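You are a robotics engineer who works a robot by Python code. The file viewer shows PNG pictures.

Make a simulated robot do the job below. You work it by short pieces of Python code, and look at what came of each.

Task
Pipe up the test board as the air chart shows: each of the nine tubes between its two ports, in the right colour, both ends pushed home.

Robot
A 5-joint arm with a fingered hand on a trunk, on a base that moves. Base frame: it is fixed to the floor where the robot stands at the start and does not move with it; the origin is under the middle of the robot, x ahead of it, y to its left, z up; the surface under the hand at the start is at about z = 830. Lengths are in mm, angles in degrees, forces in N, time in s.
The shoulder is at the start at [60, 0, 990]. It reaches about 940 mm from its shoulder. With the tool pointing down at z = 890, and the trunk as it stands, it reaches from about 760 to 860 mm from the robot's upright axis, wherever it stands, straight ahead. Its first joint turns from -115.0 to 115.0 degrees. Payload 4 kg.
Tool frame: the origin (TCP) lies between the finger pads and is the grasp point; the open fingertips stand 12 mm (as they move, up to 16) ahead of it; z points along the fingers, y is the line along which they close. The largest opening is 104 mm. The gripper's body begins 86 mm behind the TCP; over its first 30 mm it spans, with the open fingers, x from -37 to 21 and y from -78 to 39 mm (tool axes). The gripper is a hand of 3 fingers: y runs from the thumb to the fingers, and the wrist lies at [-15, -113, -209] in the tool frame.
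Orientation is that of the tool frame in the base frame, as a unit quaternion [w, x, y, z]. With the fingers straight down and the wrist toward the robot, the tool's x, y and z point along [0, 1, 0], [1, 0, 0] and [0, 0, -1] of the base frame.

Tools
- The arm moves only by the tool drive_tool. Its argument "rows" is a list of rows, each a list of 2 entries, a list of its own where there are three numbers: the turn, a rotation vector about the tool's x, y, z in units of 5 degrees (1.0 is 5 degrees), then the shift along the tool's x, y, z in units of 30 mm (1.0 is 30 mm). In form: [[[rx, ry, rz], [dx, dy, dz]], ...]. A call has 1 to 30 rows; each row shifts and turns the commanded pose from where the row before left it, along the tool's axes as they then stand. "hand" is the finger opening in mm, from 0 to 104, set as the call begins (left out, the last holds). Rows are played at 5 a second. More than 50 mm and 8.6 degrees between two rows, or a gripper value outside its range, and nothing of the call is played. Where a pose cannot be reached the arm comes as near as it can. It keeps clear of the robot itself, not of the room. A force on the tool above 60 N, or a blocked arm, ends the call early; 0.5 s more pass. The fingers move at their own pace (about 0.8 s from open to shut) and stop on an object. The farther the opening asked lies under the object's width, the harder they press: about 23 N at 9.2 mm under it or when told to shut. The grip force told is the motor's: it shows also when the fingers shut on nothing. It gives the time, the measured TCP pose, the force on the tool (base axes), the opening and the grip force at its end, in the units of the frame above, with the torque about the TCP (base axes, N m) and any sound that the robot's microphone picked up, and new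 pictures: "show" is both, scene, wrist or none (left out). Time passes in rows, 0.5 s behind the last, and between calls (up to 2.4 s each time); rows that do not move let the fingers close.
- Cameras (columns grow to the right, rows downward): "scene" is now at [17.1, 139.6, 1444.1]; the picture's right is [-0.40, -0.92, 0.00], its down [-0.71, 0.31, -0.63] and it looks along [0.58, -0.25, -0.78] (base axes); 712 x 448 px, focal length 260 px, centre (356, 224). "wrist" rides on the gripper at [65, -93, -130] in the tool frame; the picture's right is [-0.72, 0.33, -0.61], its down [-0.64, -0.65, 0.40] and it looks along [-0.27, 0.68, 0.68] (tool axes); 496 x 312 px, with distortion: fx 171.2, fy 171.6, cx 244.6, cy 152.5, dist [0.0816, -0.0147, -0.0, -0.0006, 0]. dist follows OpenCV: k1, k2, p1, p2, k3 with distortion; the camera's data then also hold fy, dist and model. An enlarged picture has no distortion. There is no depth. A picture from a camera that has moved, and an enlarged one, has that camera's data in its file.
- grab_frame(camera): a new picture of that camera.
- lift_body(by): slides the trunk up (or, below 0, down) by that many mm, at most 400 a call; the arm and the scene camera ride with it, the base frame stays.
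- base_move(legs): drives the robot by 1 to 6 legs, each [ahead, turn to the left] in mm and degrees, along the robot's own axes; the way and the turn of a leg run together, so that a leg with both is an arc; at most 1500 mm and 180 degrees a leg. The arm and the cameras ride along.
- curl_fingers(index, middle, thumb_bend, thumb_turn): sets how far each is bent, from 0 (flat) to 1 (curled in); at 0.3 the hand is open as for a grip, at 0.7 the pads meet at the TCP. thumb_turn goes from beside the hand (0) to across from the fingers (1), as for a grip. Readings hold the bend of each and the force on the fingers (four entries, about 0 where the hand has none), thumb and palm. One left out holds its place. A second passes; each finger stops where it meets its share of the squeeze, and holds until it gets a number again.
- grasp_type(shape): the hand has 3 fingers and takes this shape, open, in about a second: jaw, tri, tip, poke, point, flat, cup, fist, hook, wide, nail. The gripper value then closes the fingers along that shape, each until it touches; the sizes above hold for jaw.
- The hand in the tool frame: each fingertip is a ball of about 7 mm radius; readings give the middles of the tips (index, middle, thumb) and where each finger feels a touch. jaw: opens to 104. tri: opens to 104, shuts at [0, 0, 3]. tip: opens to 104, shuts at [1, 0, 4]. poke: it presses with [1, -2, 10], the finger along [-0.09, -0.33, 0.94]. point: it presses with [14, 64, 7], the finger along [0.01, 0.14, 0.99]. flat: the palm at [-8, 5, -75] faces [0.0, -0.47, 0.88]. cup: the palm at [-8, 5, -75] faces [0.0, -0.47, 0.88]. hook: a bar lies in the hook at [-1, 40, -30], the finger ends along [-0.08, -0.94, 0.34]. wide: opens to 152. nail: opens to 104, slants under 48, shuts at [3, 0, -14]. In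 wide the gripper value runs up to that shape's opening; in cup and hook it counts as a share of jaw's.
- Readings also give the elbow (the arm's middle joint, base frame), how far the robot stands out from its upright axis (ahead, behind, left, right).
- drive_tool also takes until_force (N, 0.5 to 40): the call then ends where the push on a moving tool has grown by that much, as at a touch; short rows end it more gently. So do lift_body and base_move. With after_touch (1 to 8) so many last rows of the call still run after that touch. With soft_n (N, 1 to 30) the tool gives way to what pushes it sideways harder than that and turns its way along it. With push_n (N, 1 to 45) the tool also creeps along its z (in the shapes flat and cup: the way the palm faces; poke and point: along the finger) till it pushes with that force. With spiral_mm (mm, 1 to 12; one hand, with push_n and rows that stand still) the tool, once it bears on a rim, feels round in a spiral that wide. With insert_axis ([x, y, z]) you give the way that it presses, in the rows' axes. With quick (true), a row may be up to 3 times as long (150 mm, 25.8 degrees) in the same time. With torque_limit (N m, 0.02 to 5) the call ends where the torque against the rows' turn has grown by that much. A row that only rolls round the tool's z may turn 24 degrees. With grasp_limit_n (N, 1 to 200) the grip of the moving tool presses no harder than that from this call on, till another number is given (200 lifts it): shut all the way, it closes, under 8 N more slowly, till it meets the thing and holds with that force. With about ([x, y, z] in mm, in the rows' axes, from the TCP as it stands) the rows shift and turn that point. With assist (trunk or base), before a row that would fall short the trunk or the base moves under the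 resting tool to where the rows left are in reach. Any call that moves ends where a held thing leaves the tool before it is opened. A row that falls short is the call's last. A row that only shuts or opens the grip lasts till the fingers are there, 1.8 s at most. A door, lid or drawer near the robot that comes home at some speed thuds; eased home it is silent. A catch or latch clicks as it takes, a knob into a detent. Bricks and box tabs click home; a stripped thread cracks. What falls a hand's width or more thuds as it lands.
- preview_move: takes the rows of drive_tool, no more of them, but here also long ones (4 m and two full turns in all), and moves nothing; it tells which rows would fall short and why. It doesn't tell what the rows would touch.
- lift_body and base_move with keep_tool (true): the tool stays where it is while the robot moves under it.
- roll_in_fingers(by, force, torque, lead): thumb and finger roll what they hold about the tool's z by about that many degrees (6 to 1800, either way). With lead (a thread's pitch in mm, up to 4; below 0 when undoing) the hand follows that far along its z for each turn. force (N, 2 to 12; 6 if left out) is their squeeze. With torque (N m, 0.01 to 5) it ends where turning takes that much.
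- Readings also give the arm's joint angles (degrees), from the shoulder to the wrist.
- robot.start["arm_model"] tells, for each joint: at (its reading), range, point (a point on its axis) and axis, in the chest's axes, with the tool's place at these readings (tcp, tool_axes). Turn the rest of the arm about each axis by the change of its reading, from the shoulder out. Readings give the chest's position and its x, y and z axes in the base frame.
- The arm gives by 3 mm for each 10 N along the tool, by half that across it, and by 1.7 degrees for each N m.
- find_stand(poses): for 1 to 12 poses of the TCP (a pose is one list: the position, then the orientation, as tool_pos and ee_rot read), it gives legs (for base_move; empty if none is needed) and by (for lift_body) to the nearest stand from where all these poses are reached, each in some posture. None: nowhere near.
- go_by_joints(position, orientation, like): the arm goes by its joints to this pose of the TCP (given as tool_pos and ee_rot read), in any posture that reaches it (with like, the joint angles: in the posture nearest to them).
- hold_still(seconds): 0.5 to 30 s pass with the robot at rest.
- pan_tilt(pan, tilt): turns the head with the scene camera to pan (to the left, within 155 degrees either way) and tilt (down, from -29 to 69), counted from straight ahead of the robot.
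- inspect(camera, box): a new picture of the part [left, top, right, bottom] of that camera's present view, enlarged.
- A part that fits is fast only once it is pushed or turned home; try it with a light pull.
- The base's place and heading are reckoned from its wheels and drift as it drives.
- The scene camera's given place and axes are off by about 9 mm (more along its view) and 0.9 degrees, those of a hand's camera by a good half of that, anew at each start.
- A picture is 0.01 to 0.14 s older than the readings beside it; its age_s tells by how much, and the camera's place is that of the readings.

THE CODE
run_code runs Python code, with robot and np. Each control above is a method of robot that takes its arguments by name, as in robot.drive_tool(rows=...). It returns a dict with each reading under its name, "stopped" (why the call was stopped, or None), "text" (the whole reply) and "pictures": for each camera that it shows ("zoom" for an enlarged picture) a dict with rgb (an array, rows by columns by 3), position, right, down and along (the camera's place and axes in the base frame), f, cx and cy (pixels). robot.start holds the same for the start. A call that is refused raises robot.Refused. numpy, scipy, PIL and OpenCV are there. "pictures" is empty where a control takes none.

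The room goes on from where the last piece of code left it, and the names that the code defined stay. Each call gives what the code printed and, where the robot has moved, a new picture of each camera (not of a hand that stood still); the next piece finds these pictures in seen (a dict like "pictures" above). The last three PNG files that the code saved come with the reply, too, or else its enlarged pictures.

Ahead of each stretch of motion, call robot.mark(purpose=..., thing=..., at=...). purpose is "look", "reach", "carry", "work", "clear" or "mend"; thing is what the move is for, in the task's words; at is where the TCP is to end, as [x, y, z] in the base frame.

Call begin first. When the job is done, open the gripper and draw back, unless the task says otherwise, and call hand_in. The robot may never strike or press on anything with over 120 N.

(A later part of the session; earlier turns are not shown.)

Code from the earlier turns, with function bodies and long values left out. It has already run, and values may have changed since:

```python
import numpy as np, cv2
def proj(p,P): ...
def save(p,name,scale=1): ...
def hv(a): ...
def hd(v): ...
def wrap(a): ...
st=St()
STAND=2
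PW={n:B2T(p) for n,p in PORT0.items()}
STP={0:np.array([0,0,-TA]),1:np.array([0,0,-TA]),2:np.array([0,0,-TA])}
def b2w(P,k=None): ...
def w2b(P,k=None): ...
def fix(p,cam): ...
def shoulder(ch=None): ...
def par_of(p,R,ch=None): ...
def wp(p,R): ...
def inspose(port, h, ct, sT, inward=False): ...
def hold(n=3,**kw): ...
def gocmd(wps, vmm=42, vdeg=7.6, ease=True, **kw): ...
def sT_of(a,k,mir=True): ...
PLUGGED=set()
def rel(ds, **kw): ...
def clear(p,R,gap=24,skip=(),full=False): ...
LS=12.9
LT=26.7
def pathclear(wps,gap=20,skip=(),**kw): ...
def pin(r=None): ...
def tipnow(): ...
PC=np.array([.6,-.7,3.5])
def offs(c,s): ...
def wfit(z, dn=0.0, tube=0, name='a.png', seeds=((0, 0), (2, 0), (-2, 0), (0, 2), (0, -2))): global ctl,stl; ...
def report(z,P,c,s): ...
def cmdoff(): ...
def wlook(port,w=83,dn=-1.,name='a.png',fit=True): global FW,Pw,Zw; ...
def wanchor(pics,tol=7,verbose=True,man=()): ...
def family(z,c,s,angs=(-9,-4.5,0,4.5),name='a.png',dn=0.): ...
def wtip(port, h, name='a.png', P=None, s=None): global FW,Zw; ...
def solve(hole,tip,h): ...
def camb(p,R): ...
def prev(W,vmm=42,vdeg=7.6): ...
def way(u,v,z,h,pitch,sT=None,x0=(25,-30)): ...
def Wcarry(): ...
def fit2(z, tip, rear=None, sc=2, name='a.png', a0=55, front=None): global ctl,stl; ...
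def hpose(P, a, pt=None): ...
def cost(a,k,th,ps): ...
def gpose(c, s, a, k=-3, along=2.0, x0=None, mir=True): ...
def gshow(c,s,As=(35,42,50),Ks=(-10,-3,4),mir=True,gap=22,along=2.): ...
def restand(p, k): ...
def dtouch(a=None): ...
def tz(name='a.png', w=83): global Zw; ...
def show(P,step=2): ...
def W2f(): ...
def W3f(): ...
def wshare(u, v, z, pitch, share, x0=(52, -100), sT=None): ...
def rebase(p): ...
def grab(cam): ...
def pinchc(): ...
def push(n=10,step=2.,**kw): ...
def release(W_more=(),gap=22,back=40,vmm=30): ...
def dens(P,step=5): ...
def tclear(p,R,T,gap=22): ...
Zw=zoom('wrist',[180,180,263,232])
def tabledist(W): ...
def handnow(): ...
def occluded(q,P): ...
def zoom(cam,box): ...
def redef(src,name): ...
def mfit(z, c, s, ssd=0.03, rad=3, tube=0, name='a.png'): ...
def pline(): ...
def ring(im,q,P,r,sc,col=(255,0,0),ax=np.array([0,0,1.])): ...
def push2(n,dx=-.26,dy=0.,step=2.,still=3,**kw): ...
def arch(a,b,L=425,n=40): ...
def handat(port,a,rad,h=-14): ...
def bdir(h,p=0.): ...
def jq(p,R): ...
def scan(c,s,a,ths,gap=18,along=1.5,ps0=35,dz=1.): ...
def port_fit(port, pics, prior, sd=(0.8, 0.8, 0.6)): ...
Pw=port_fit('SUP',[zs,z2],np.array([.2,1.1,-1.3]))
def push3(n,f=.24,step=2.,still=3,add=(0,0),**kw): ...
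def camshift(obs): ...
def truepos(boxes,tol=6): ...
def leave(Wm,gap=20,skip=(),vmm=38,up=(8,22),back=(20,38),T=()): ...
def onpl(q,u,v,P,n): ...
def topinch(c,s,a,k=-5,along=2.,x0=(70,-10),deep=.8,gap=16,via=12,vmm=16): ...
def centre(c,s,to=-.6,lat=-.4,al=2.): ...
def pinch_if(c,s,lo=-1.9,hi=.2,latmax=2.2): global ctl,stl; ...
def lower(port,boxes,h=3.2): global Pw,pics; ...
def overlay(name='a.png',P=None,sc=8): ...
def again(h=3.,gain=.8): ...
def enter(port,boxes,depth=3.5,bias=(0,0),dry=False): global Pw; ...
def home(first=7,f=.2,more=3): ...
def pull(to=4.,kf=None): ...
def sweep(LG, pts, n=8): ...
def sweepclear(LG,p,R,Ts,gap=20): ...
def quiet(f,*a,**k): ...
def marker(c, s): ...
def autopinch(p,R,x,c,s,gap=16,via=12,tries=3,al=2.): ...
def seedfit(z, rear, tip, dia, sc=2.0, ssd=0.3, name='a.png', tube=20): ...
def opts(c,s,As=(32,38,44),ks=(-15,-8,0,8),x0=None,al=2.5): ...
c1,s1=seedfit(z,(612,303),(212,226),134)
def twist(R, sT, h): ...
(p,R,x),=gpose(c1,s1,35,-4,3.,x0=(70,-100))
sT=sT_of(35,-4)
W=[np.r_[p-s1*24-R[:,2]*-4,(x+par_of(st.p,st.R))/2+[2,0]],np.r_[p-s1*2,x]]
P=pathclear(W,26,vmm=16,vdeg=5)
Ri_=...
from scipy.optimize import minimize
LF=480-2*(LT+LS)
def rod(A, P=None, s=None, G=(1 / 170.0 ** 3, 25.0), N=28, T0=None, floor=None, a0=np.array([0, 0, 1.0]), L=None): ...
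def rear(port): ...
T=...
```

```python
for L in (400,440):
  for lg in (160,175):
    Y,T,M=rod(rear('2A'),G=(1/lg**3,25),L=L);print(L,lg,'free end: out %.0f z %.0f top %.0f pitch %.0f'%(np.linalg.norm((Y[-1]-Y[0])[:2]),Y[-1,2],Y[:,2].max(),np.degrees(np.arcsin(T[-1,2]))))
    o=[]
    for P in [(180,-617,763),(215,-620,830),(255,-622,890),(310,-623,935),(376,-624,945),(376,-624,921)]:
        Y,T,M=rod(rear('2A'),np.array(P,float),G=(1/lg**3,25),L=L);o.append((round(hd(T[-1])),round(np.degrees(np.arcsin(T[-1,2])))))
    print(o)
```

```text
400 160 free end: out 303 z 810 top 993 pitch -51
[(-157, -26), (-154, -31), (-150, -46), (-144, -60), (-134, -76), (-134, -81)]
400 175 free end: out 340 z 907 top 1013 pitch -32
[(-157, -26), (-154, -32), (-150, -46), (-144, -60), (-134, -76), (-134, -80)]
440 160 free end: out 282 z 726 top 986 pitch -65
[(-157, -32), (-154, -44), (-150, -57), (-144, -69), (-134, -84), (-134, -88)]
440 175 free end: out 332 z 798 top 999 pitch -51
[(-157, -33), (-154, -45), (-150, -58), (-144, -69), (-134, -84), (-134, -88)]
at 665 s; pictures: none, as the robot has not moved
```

```python
LF=440;GG=(1/175.**3,25)
robot.mark(purpose='mend',thing='blue tube 2A–PUSHER OUT, free plug',at=p.round().tolist())
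gocmd(W,vmm=16,vdeg=5,hand=24);hold(2);tz('b.png');c2,s2=mfit(Zw,c1,s1,ssd=.03);print(b2w(c2),marker(c2,s2))
```

```text
t 667 stop None pos [ 143.6 -604.6  770.4] err [ 0.16 -0.9   1.13] rot err 0.3 F [1.0, -0.3, -0.5] gap 22.5 grip 0.1
t 667 None gap 22.5 grip 0.2 [0.1, 0.1, 0.1, 0.0, 0.0, 0.0] [[0.5, 18.6, 4.0], [-8.4, -4.2, -47.1], [0.2, -20.1, 2.9]] None [-0.29, -0.54, 0.09]
cost 1 n [30] c [ 141.65 -603.79  761.15] hd -158 pitch -44 sd [0.66 0.39 0.89] [0.6 1.5] 
score 54
outward -1.3 along 3.9 toward index 6.5 skew -5 a,k [34. -6.]
[ 183.   -613.39  761.15] -6.216037007570418
at 667 s; pictures: scene, wrist, b.png, a.png
```

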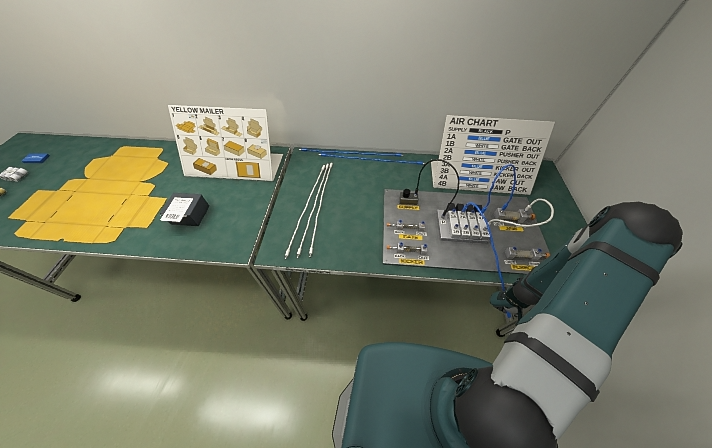

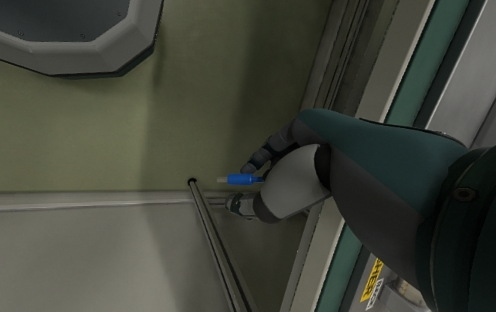

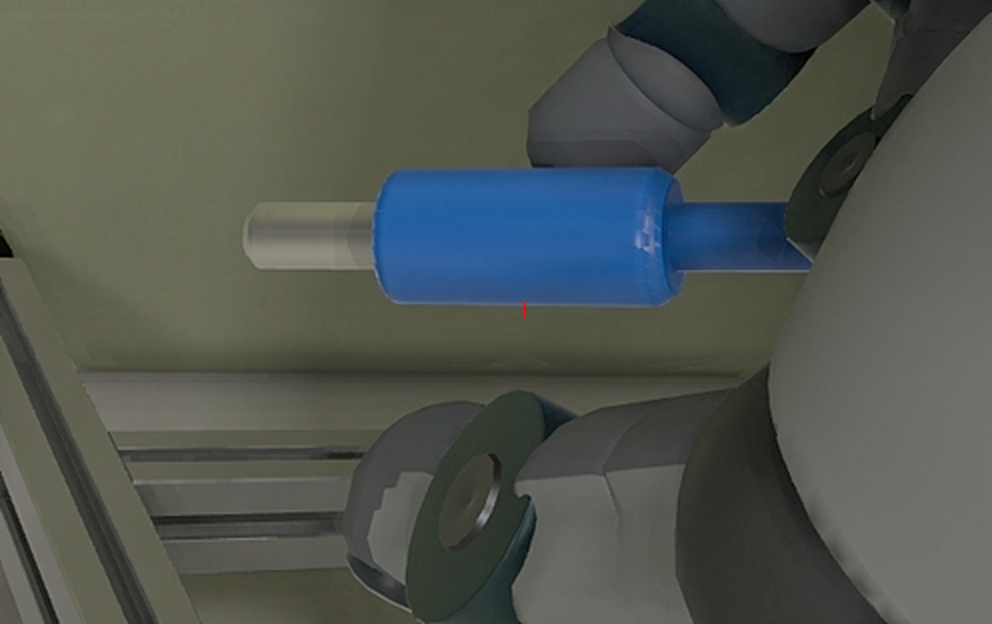

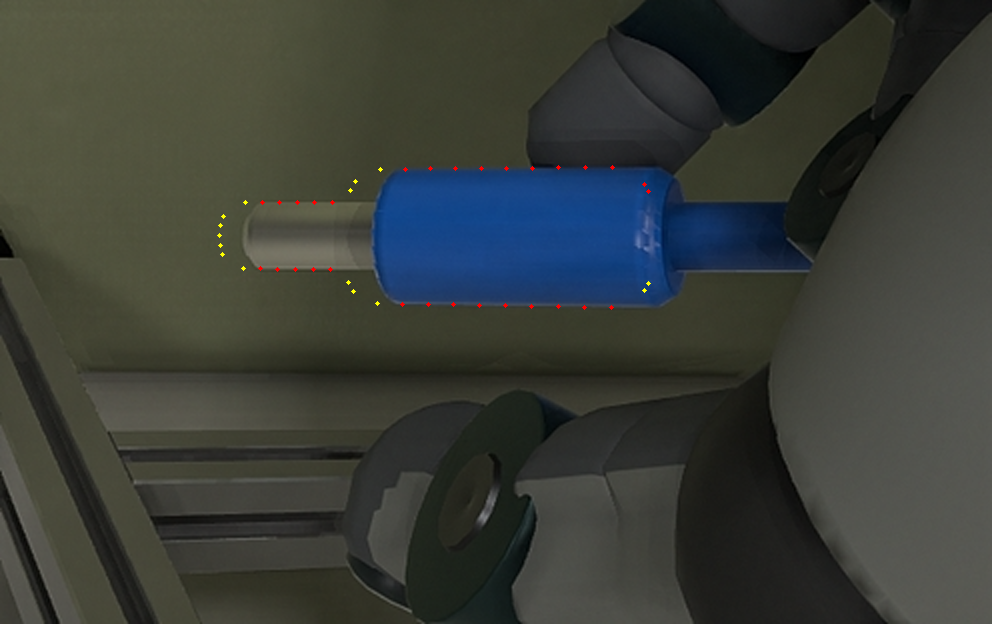

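```python
c2,s2=mfit(Zw,c2-2.7*s2,s2,ssd=.03,rad=1.5);print(marker(c2,s2))
def centre2(c,s,al=2.5,out=-.5,gap=17,gain=.9):
    d,n_=quiet(offs,c,s);u=pline();lat=(c-pinchc())@u
    mv=gain*((d-out)*n_+(lat+.1)*u)+.8*((c-pinchc())@s-al)*s;print('move',mv)
    quiet(rel,[mv/2,mv/2,[0,0,0],[0,0,0]],hand=gap);tz('b.png');c,s=mfit(Zw,c,s,ssd=.03);print('mark %.1f'%marker(c,s));return c,s
c2,s2=centre2(c2,s2,gap=19)
```

```text
cost 2 n [45] c [ 143.75 -602.98  763.24] hd -160 pitch -42 sd [0.34 0.29 0.63] [0.4 1. ] 
score 77
outward -1.2 along 0.7 toward index 6.8 skew -6 a,k [35. -8.]
-6.215880011569387
move [ 4.2   4.12 -2.88]
cost 3 n [15] c [ 150.68 -607.34  755.19] hd -160 pitch -41 sd [0.88 0.76 1.45] [0.7 1.6] 
score 26
outward 9.6 along 4.7 toward index 6.0 skew -7 a,k [35. -8.]
mark 0.6
at 669 s; pictures: scene, wrist, b.png, a.png
```

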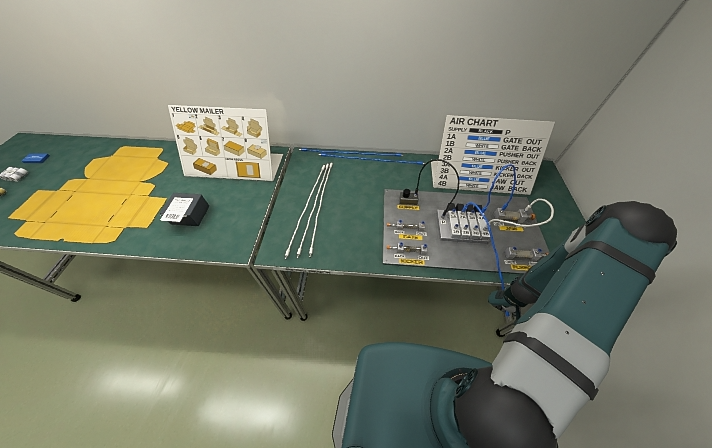

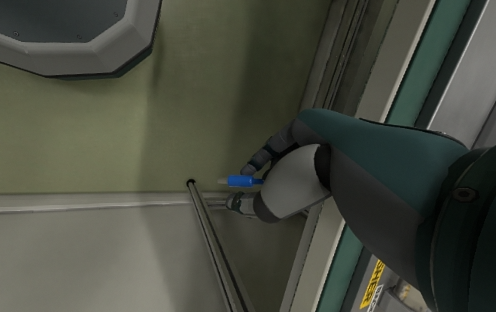

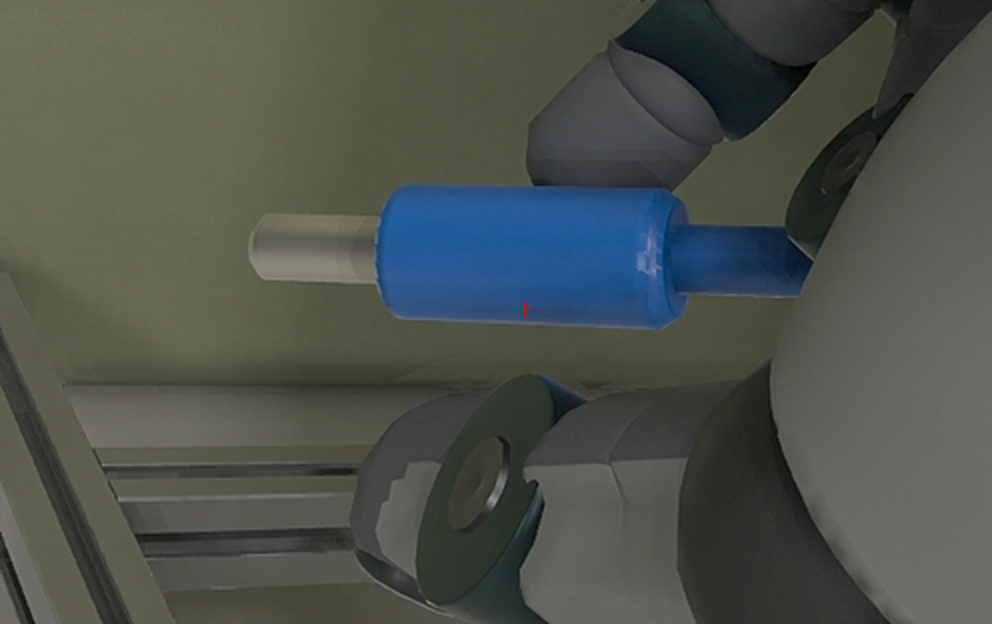

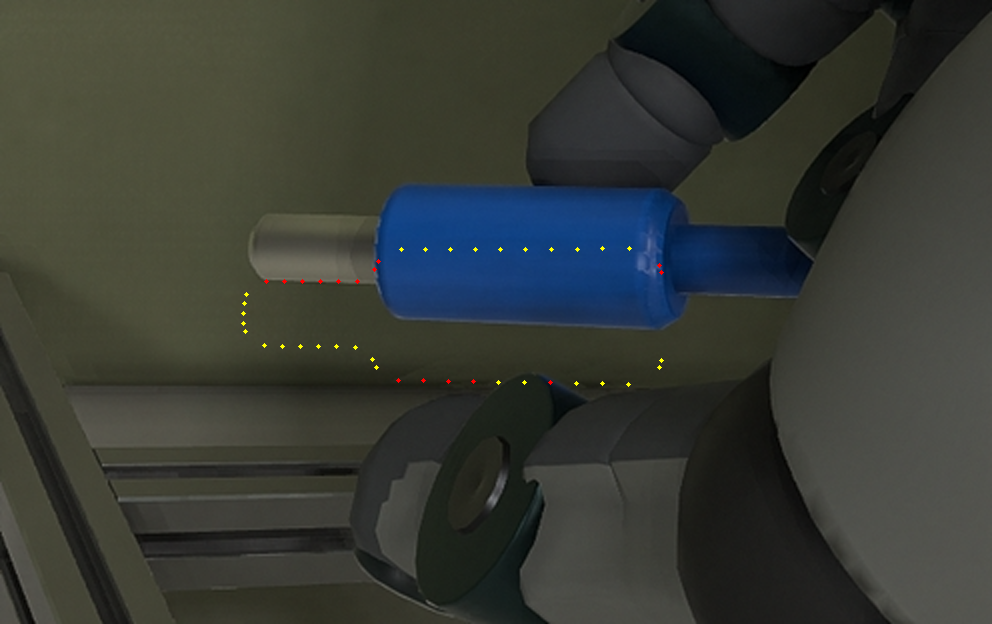

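```python
c2,s2=seedfit(Zw,(672,260),(252,247),138,tube=8);print(marker(c2,s2),st.r['fingertips'],st.r['finger forces'],st.r.get('touch'))
for t in (0,20,40): print(t,st.R.T@(c2-t*s2-st.p))
```

```text
cost 6 n [65] c [ 148.19 -598.64  761.2 ] hd -161 pitch -43 sd [0.36 0.3  0.64] [0.4 1.2] 
score 110 board [ 189.1  -607.73  761.2 ] hd -156 pitch -43
outward -0.2 along 0.4 toward index 5.3 skew -5 a,k [36. -7.]
-4.68029166774431 [[0.7, 18.3, 3.9], [-8.4, -4.2, -47.1], [0.3, -18.8, 3.3]] [0.2, 0.0, 0.1, 0.1, 0.0, 0.1] None
0 [1.48 4.51 4.09]
20 [-10.1    6.78 -12.05]
40 [-21.68   9.06 -28.2 ]
at 669 s; pictures: a.png
```

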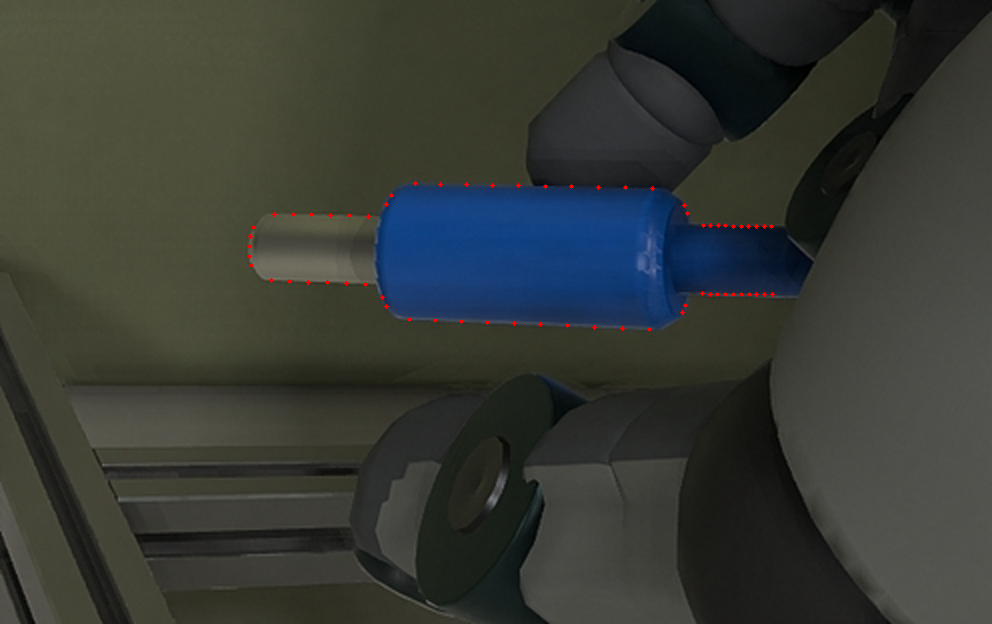

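```python
stl=sT_of(35,-3);ctl=PC+1*stl
def carryPO():
    W=[way(200,-615,830,-155,-47,x0=(70,-100)),way(240,-620,895,-151,-59,x0=(55,-80)),way(308,-623,938,-144,-72,x0=(45,-65)),wp(*inspose('PO',12,ctl,stl))]
    return W
W=carryPO();print([w[3:].round() for w in W]);st.cmd=None;P=pathclear(W,12,vmm=32,vdeg=5);show(P,2)
q_=dict(position=0)
pi_,Ri_=inspose('PO',12,ctl,stl)
def boxes_for(p,R,ports,w=83,h=52):
    # hand-camera boxes that will show these ports from pose (p,R)
    g=fix(zoom('wrist',[0,0,496,312]),'wrist');out={}
    for n in ports:
        Pt=st.p+st.R@(R.T@(w2b(PW[n])-p));u=proj(g,Pt);out[n]=(np.round(u),round(float(np.linalg.norm(Pt-g['position']))))
    return out
print(boxes_for(pi_,Ri_,['PO','PB','3B','2B','1B','KO','KB']))
```

```text
[array([ 74., -99.]), array([ 58., -84.]), array([ 47., -69.]), array([ 38., -47.])]
n 16 all ok True qmin [ 25.  48.   0. 108.   0. -33. -99.] qmax [ 33.  66.   0. 120.   0.  -8. -47.]
[27.9, 27.5, 29.3, 29.5, 34.0, 39.4, 47.7, 60.2, 68.9, 58.1, 47.4, 40.2, 35.4, 34.3, 33.8, 32.2]
   [ 191. -610.  784.] True [ 33.  66. 108.  -9. -99.] tube dir 23 pitch -46  y-share 0.32 27.9
   [ 205. -616.  844.] True [ 33.  57. 113.  -8. -99.] tube dir 26 pitch -48  y-share 0.26 29.3
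   [ 222. -618.  874.] True [ 32.  53. 117. -15. -92.] tube dir 27 pitch -53  y-share 0.10 34.0
   [ 240. -620.  895.] True [ 31.  51. 119. -22. -84.] tube dir 29 pitch -59  y-share -0.05 47.7
   [ 277. -622.  926.] True [ 29.  48. 119. -26. -76.] tube dir 33 pitch -66  y-share -0.22 68.9
   [ 316. -623.  938.] True [ 27.  48. 116. -29. -67.] tube dir 37 pitch -74  y-share -0.37 47.4
   [ 347. -623.  937.] True [ 26.  51. 112. -32. -57.] tube dir 39 pitch -82  y-share -0.50 35.4
   [ 372. -623.  935.] True [ 25.  53. 109. -33. -49.] tube dir 42 pitch -89  y-share -0.60 33.8
   [ 376. -623.  934.] True [ 25.  53. 108. -33. -47.] tube dir -54 pitch -90  y-share 0.84 32.2
{'PO': (array([205., 184.]), 197), 'PB': (array([227., 229.]), 261), '3B': (array([207.,  37.]), 211), '2B': (array([193., -11.]), 214), '1B': (array([175., -74.]), 223), 'KO': (array([-3099., -5863.]), 241), 'KB': (array([ 822., 1339.]), 314)}
at 669 s; pictures: 1246_zoom.png
```

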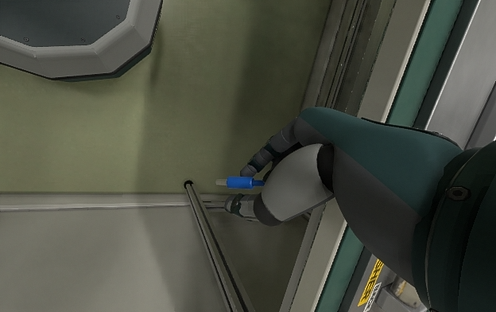

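```python
c2=c2-pline()*5.3;ctl=st.R.T@(c2-st.p);stl=st.R.T@s2
r=hold(4,hand=0,grasp_limit_n=12);pin();tz('b.png');wfit(Zw,name=None);print(dtouch())
ff=st.r['finger forces']
if min(ff[0],ff[4])>10.6:
    W=carryPO();robot.mark(purpose='carry',thing='blue tube 2A to PUSHER OUT',at=W[-1][:3].round().tolist())
    st.cmd=None;gocmd(W,vmm=32,vdeg=5);pin();tz('c.png');wfit(Zw,name=None)
```

```text
t 670 None gap 7.6 grip 11.7 [11.1, 0.0, 0.1, 0.0, 11.0, 0.0] [[1.3, 8.8, 4.4], [-9.3, -2.7, -53.5], [-0.4, -11.7, 3.2]] [[0.7, 4.5, 3.5], None, [0.2, -5.9, 2.6]] [0.29, 0.18, 0.1]
t 670.2 F 11.1 11.0 tips [1.3 8.8 4.4] [ -0.4 -11.7   3.2] dist 20.6 axis pt [ 0.36 -0.65  2.21] bias [-0.18  0.11 -1.68]
cost 3 n [34] c [ 145.3  -600.76  765.32] hd -161 pitch -42 sd [0.31 0.27 0.59] [0.4 1.2] 
outward -0.9 along -0.1 toward index 0.7 skew -2 a,k [36. -7.]
0.6
t 674 stop None pos [ 334.5 -628.8  931.8] err [ 1.19  1.13 -1.6 ] rot err 0.6 F [0.3, 1.0, -0.6] gap 7.6 grip 12.8
t 673.8 F 11.0 11.1 tips [1.4 9.4 3.3] [ -0.4 -11.7   3.2] dist 21.2 axis pt [ 1.46 -0.83  2.13] bias [ 1.01  0.05 -1.24]
cost 3 n [30] c [ 333.87 -629.43  928.49] hd -52 pitch -88 sd [0.53 0.68 0.37] [1.5 0.5] 
outward -0.7 along 0.1 toward index 0.3 skew -3 a,k [35. -6.]
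at 674 s; pictures: scene, wrist, b.png, c.png
```

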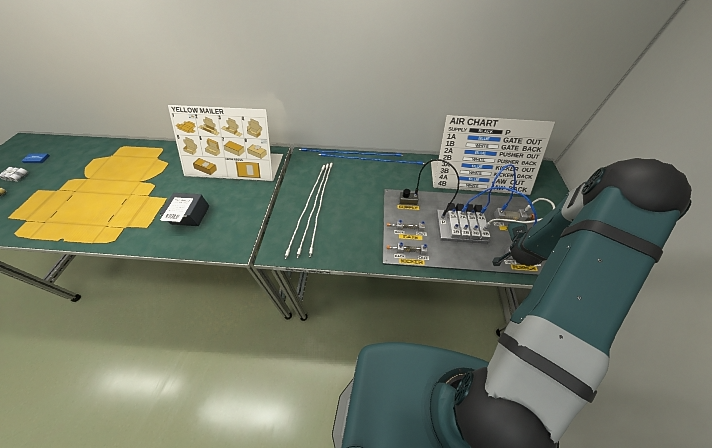

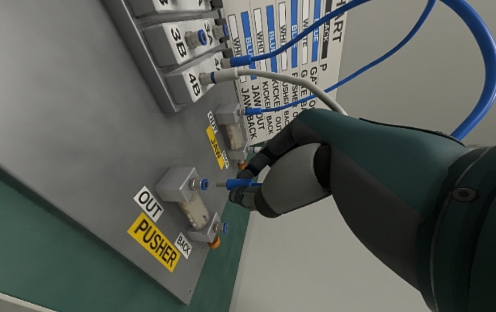

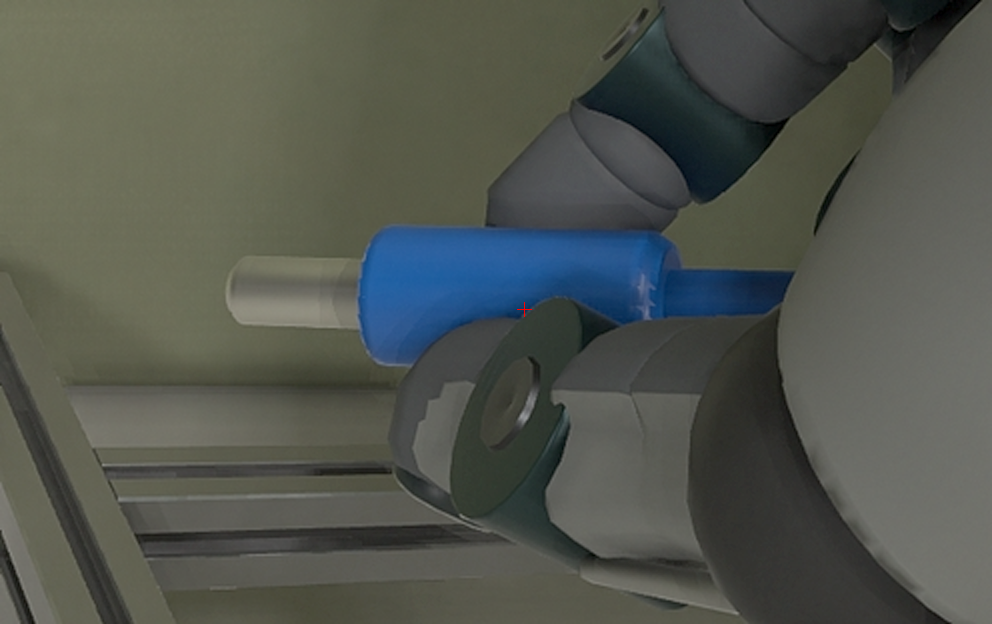

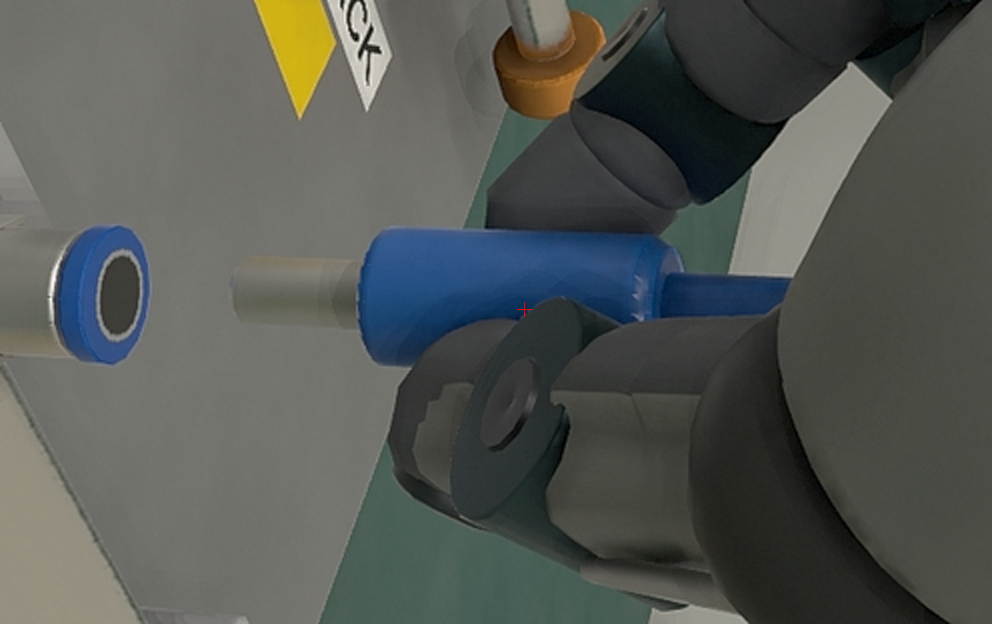

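```python
BX=[[170,158,253,210],[186,203,269,255],[166,11,249,63]]
lower('PO',BX);pin()
```

```text
anchor [('PO', 0.02), ('PB', 0.01), ('3B', 0.02), ('3A', 0.01)] [ 0.12  1.   -1.19  0.1  -0.06  0.03] sd [0.13 0.18 0.12]
offset [ 0.17  1.06 -1.19]
t 677 stop None pos [ 333.6 -629.3  922.5] err [ 0.39  0.19 -0.93] rot err 0.3 F [0.7, 0.1, 0.1] gap 7.5 grip 11.9
cost 3 n [33] c [ 333.59 -630.36  918.56] hd 3 pitch -89 sd [0.49 0.63 0.38] [1.  0.4] 
outward -0.2 along 0.9 toward index 1.1 skew -2 a,k [35. -4.]
px/mm x [ 16. -36.] y [-16. -28.] z [40.  2.] hole at [433. 410.]
tip-hole [ 1.15 -0.88  1.65] [ 0.02  0.   -1.  ]
t 677.0 F 11.1 11.5 tips [1.  9.1 3.2] [ -0.4 -11.7   3.2] dist 20.8 axis pt [-0.58 -0.93  2.72] bias [-0.86 -0.05 -0.46]
at 677 s; pictures: scene, wrist, b.png, a.png
```

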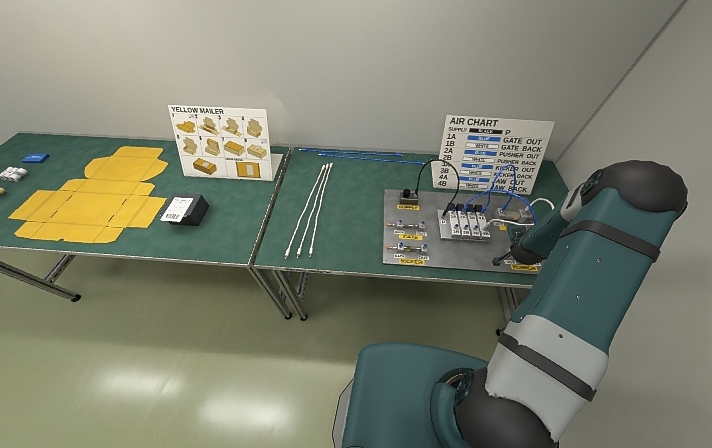

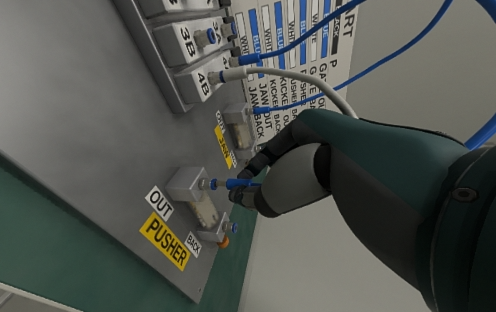

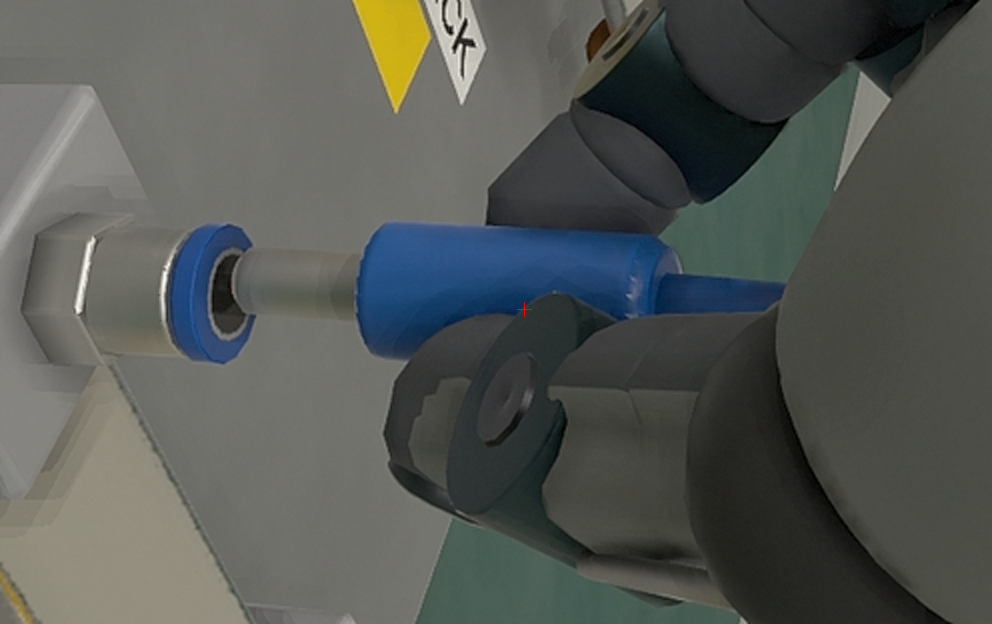

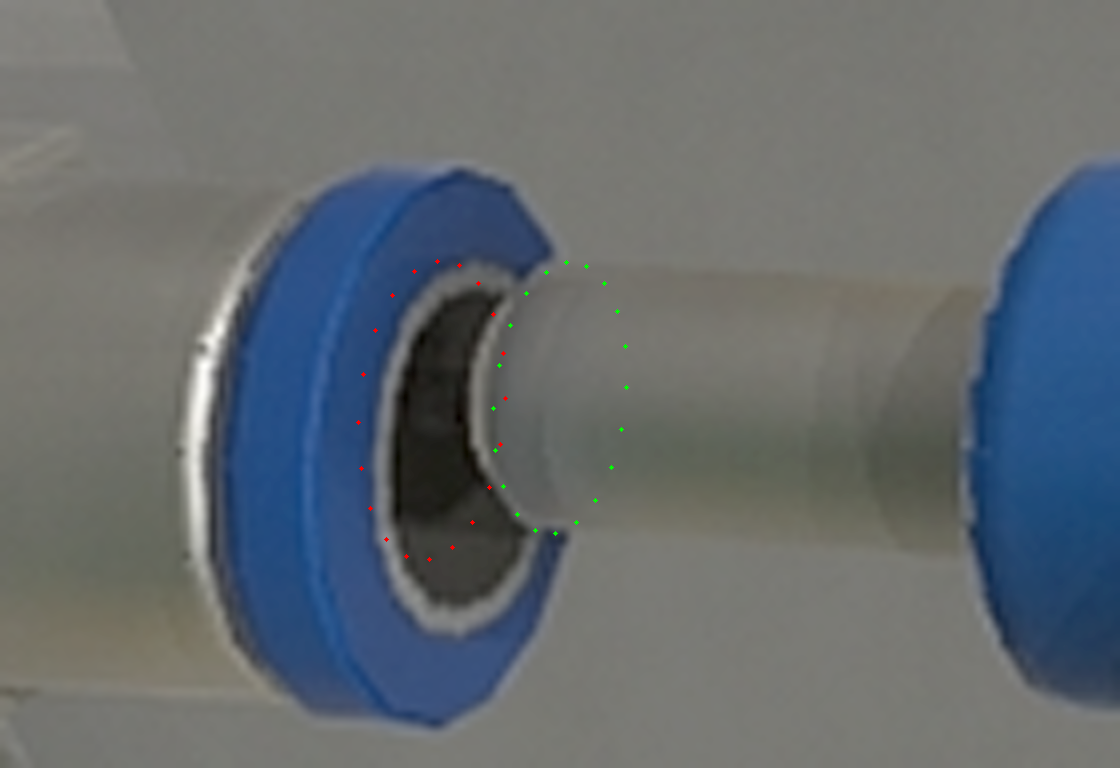

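```python
def holepx(U,sc=8):
    q=fix(Zw,'wrist');u=np.array(proj(q,tipnow()));x0=int(max(u[0]-65,0));y0=int(np.clip(u[1]-48,0,312-96));return (U[0]+.5)/sc-.5+x0,(U[1]+.5)/sc-.5+y0
def enter2(port,boxes,U,**kw):
    global Pw
    Pw=wanchor([zoom('wrist',b) for b in boxes],man=[(port,Zw,*holepx(U))])(port);return enter(port,None,**kw)
robot.mark(purpose='work',thing='blue plug into PUSHER OUT',at=(st.p-[0,0,16]).round().tolist())
enter2('PO',BX[1:],(462,447))
```

```text
anchor [('3B', 0.01), ('3A', 0.01), ('PO', 0.01)] [-0.16  0.08 -0.71  0.04 -0.07 -0.01] sd [0.27 0.3  0.24]
tip-hole [1.44 0.08 1.17]
t 679 None pos [ 332.2 -627.4  917. ] F [-0.8, 0.2, 1.1] [-0.56, 0.22, 1.58] fing [11.1, 0.0, 0.0, 0.1, 11.9, 0.0] []
px/mm x [ 15. -36.] y [-15. -27.] z [40.  2.] hole at [733. 458.]
[-0.01  2.03 -4.34]
t 678.9 F 11.1 11.9 tips [1.  9.1 3.2] [ -0.4 -11.7   3.2] dist 20.8 axis pt [-0.43 -0.71  3.13] bias [-0.77 -0.02 -0.04]
at 679 s; pictures: scene, wrist, b.png, a.png
```

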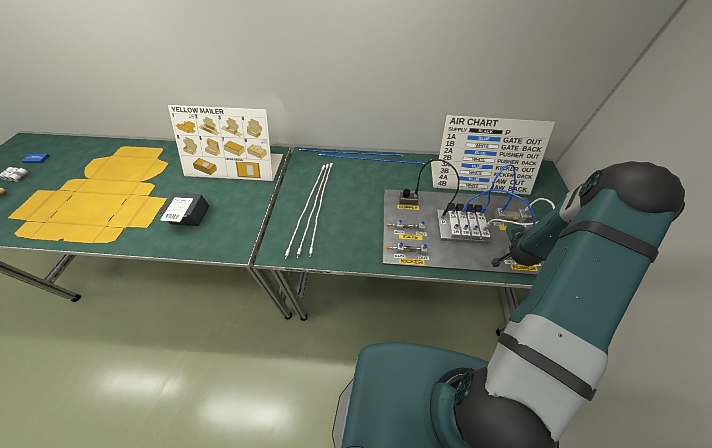

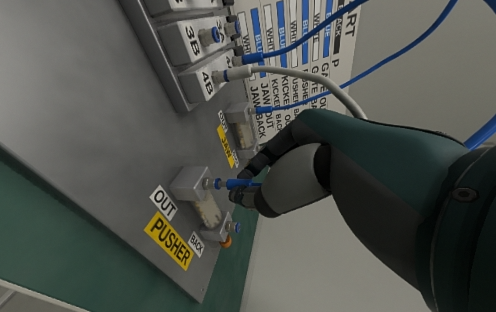

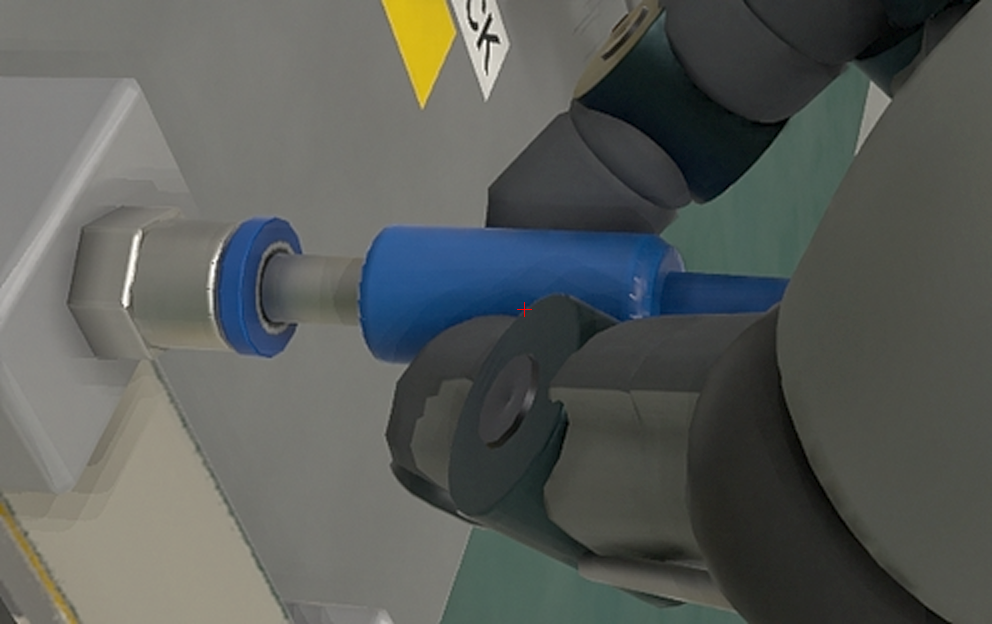

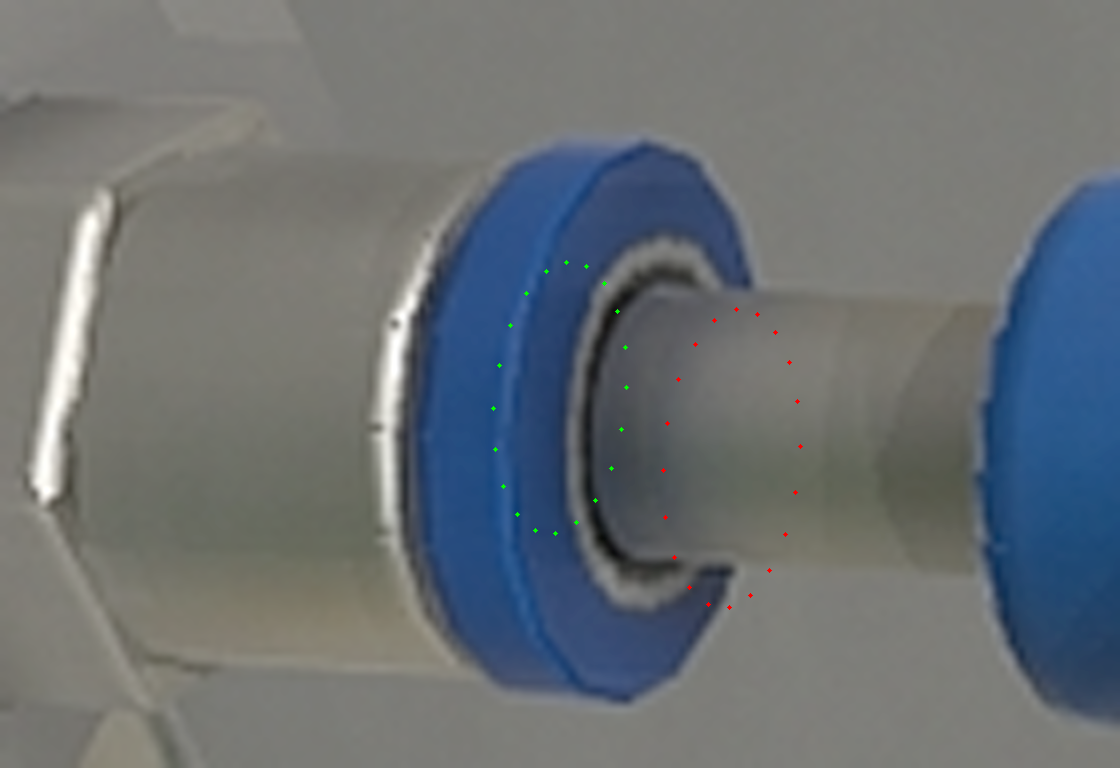

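```python
ok=home(first=7)
```

```text
t 681 None pos [ 330.3 -628.9  909.5] F [1.3, 0.0, 12.0] [0.89, 0.23, 11.74] fing [22.3, 0.0, 0.0, 0.1, 22.0, 0.0] []
t 682 None pos [ 331.2 -629.3  905.3] F [-2.0, 0.1, 15.5] [-1.45, 0.1, 14.96] fing [21.4, 0.1, 0.0, 0.1, 23.5, 0.0] ['heard: snap']
t 682.3 F 21.4 23.5 tips [0.8 9.8 4.1] [-1.6 -9.3  1.8] dist 19.4 axis pt [1.11 0.64 2.53] bias [ 1.93  0.08 -0.54]
snap
at 682 s; pictures: scene, wrist, b.png
```

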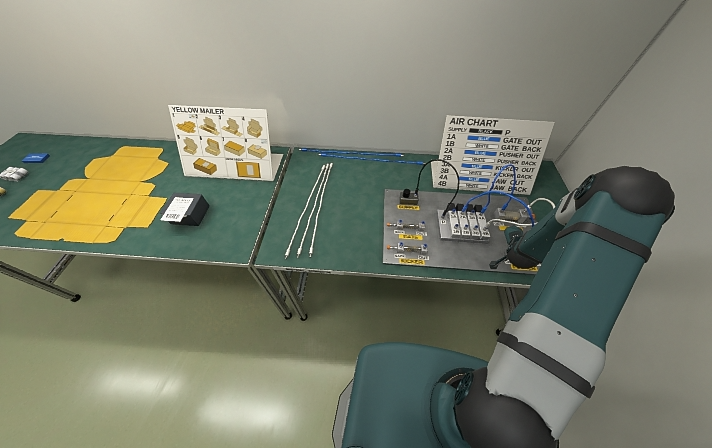

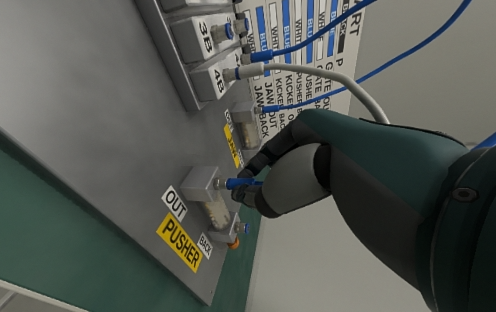

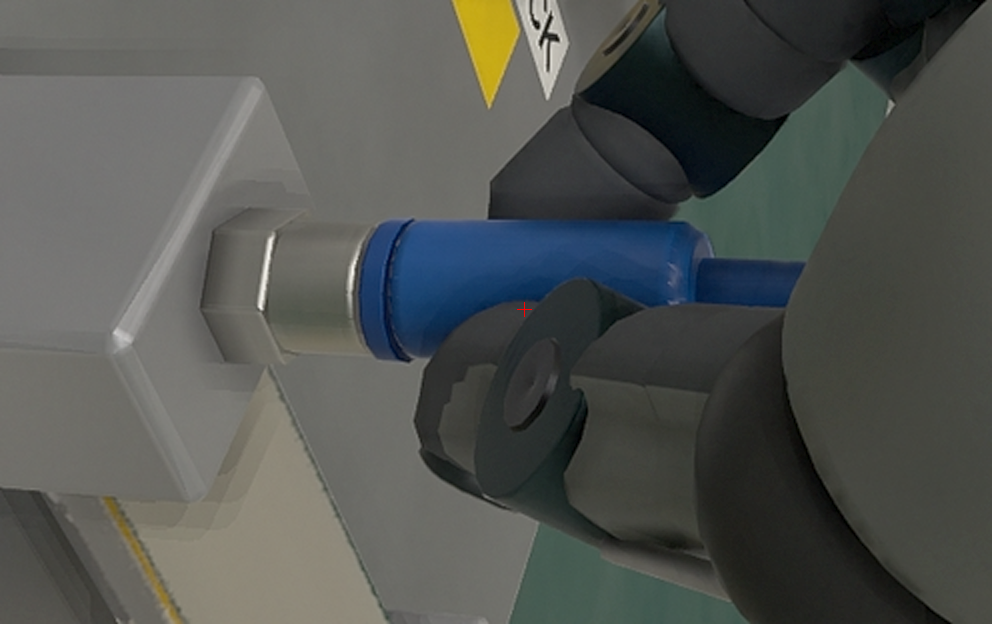

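```python
f=pull(3.5,kf=1.9);print(f);PLUGGED.add('PO')
```

```text
t 684 None pos [ 331.1 -629.7  906.7] F [-1.0, -0.2, -2.2] [-0.28, -0.58, -0.73] fing [19.7, 0.0, 0.0, 0.0, 20.5, 0.0] []
-0.73
at 684 s; pictures: scene, wrist, b.png
```

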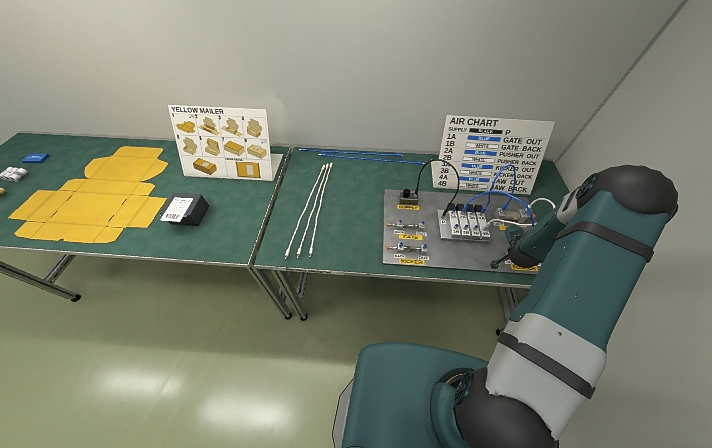

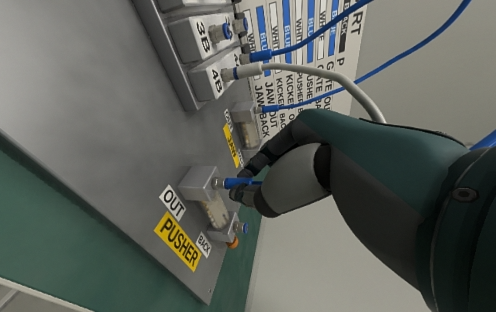

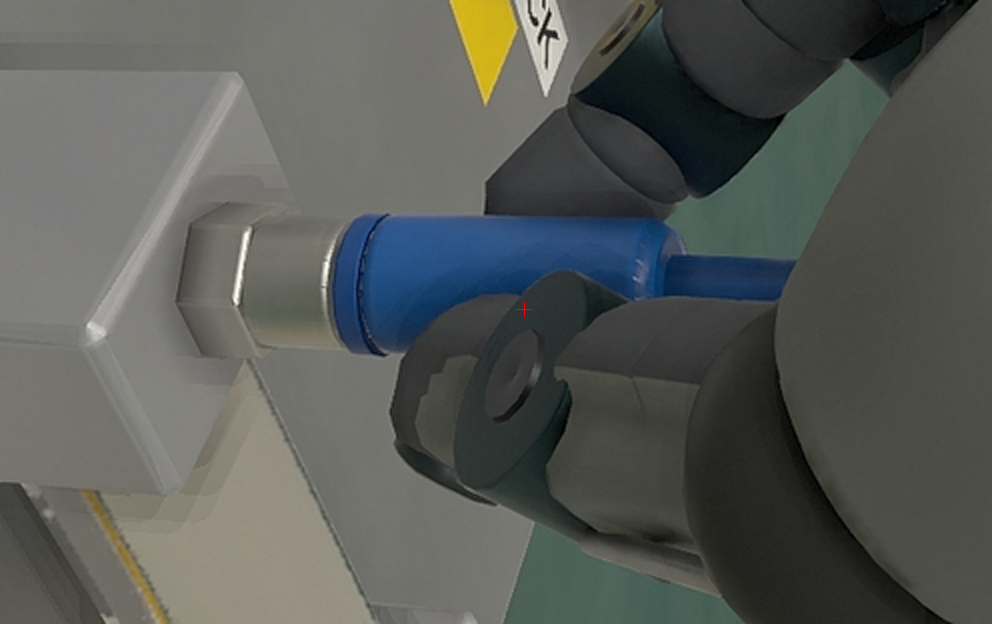

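```python
rel([[0,0,.7],[0,0,.6]]+[[0,0,0]]*3);tz('b.png')
za=zoom('scene',[285,125,403,199]);save(za,'a.png',1.5)
zb=zoom('scene',[360,125,478,199]);save(zb,'c.png',1.5)
```

```text
t 685 None pos [ 332.7 -628.5  907.3] F [-3.0, -1.4, -5.6] [-1.82, -1.37, -4.82] fing [18.1, 0.0, 0.0, 0.0, 20.6, 0.1] []
at 685 s; pictures: scene, wrist, b.png, a.png, c.png
```

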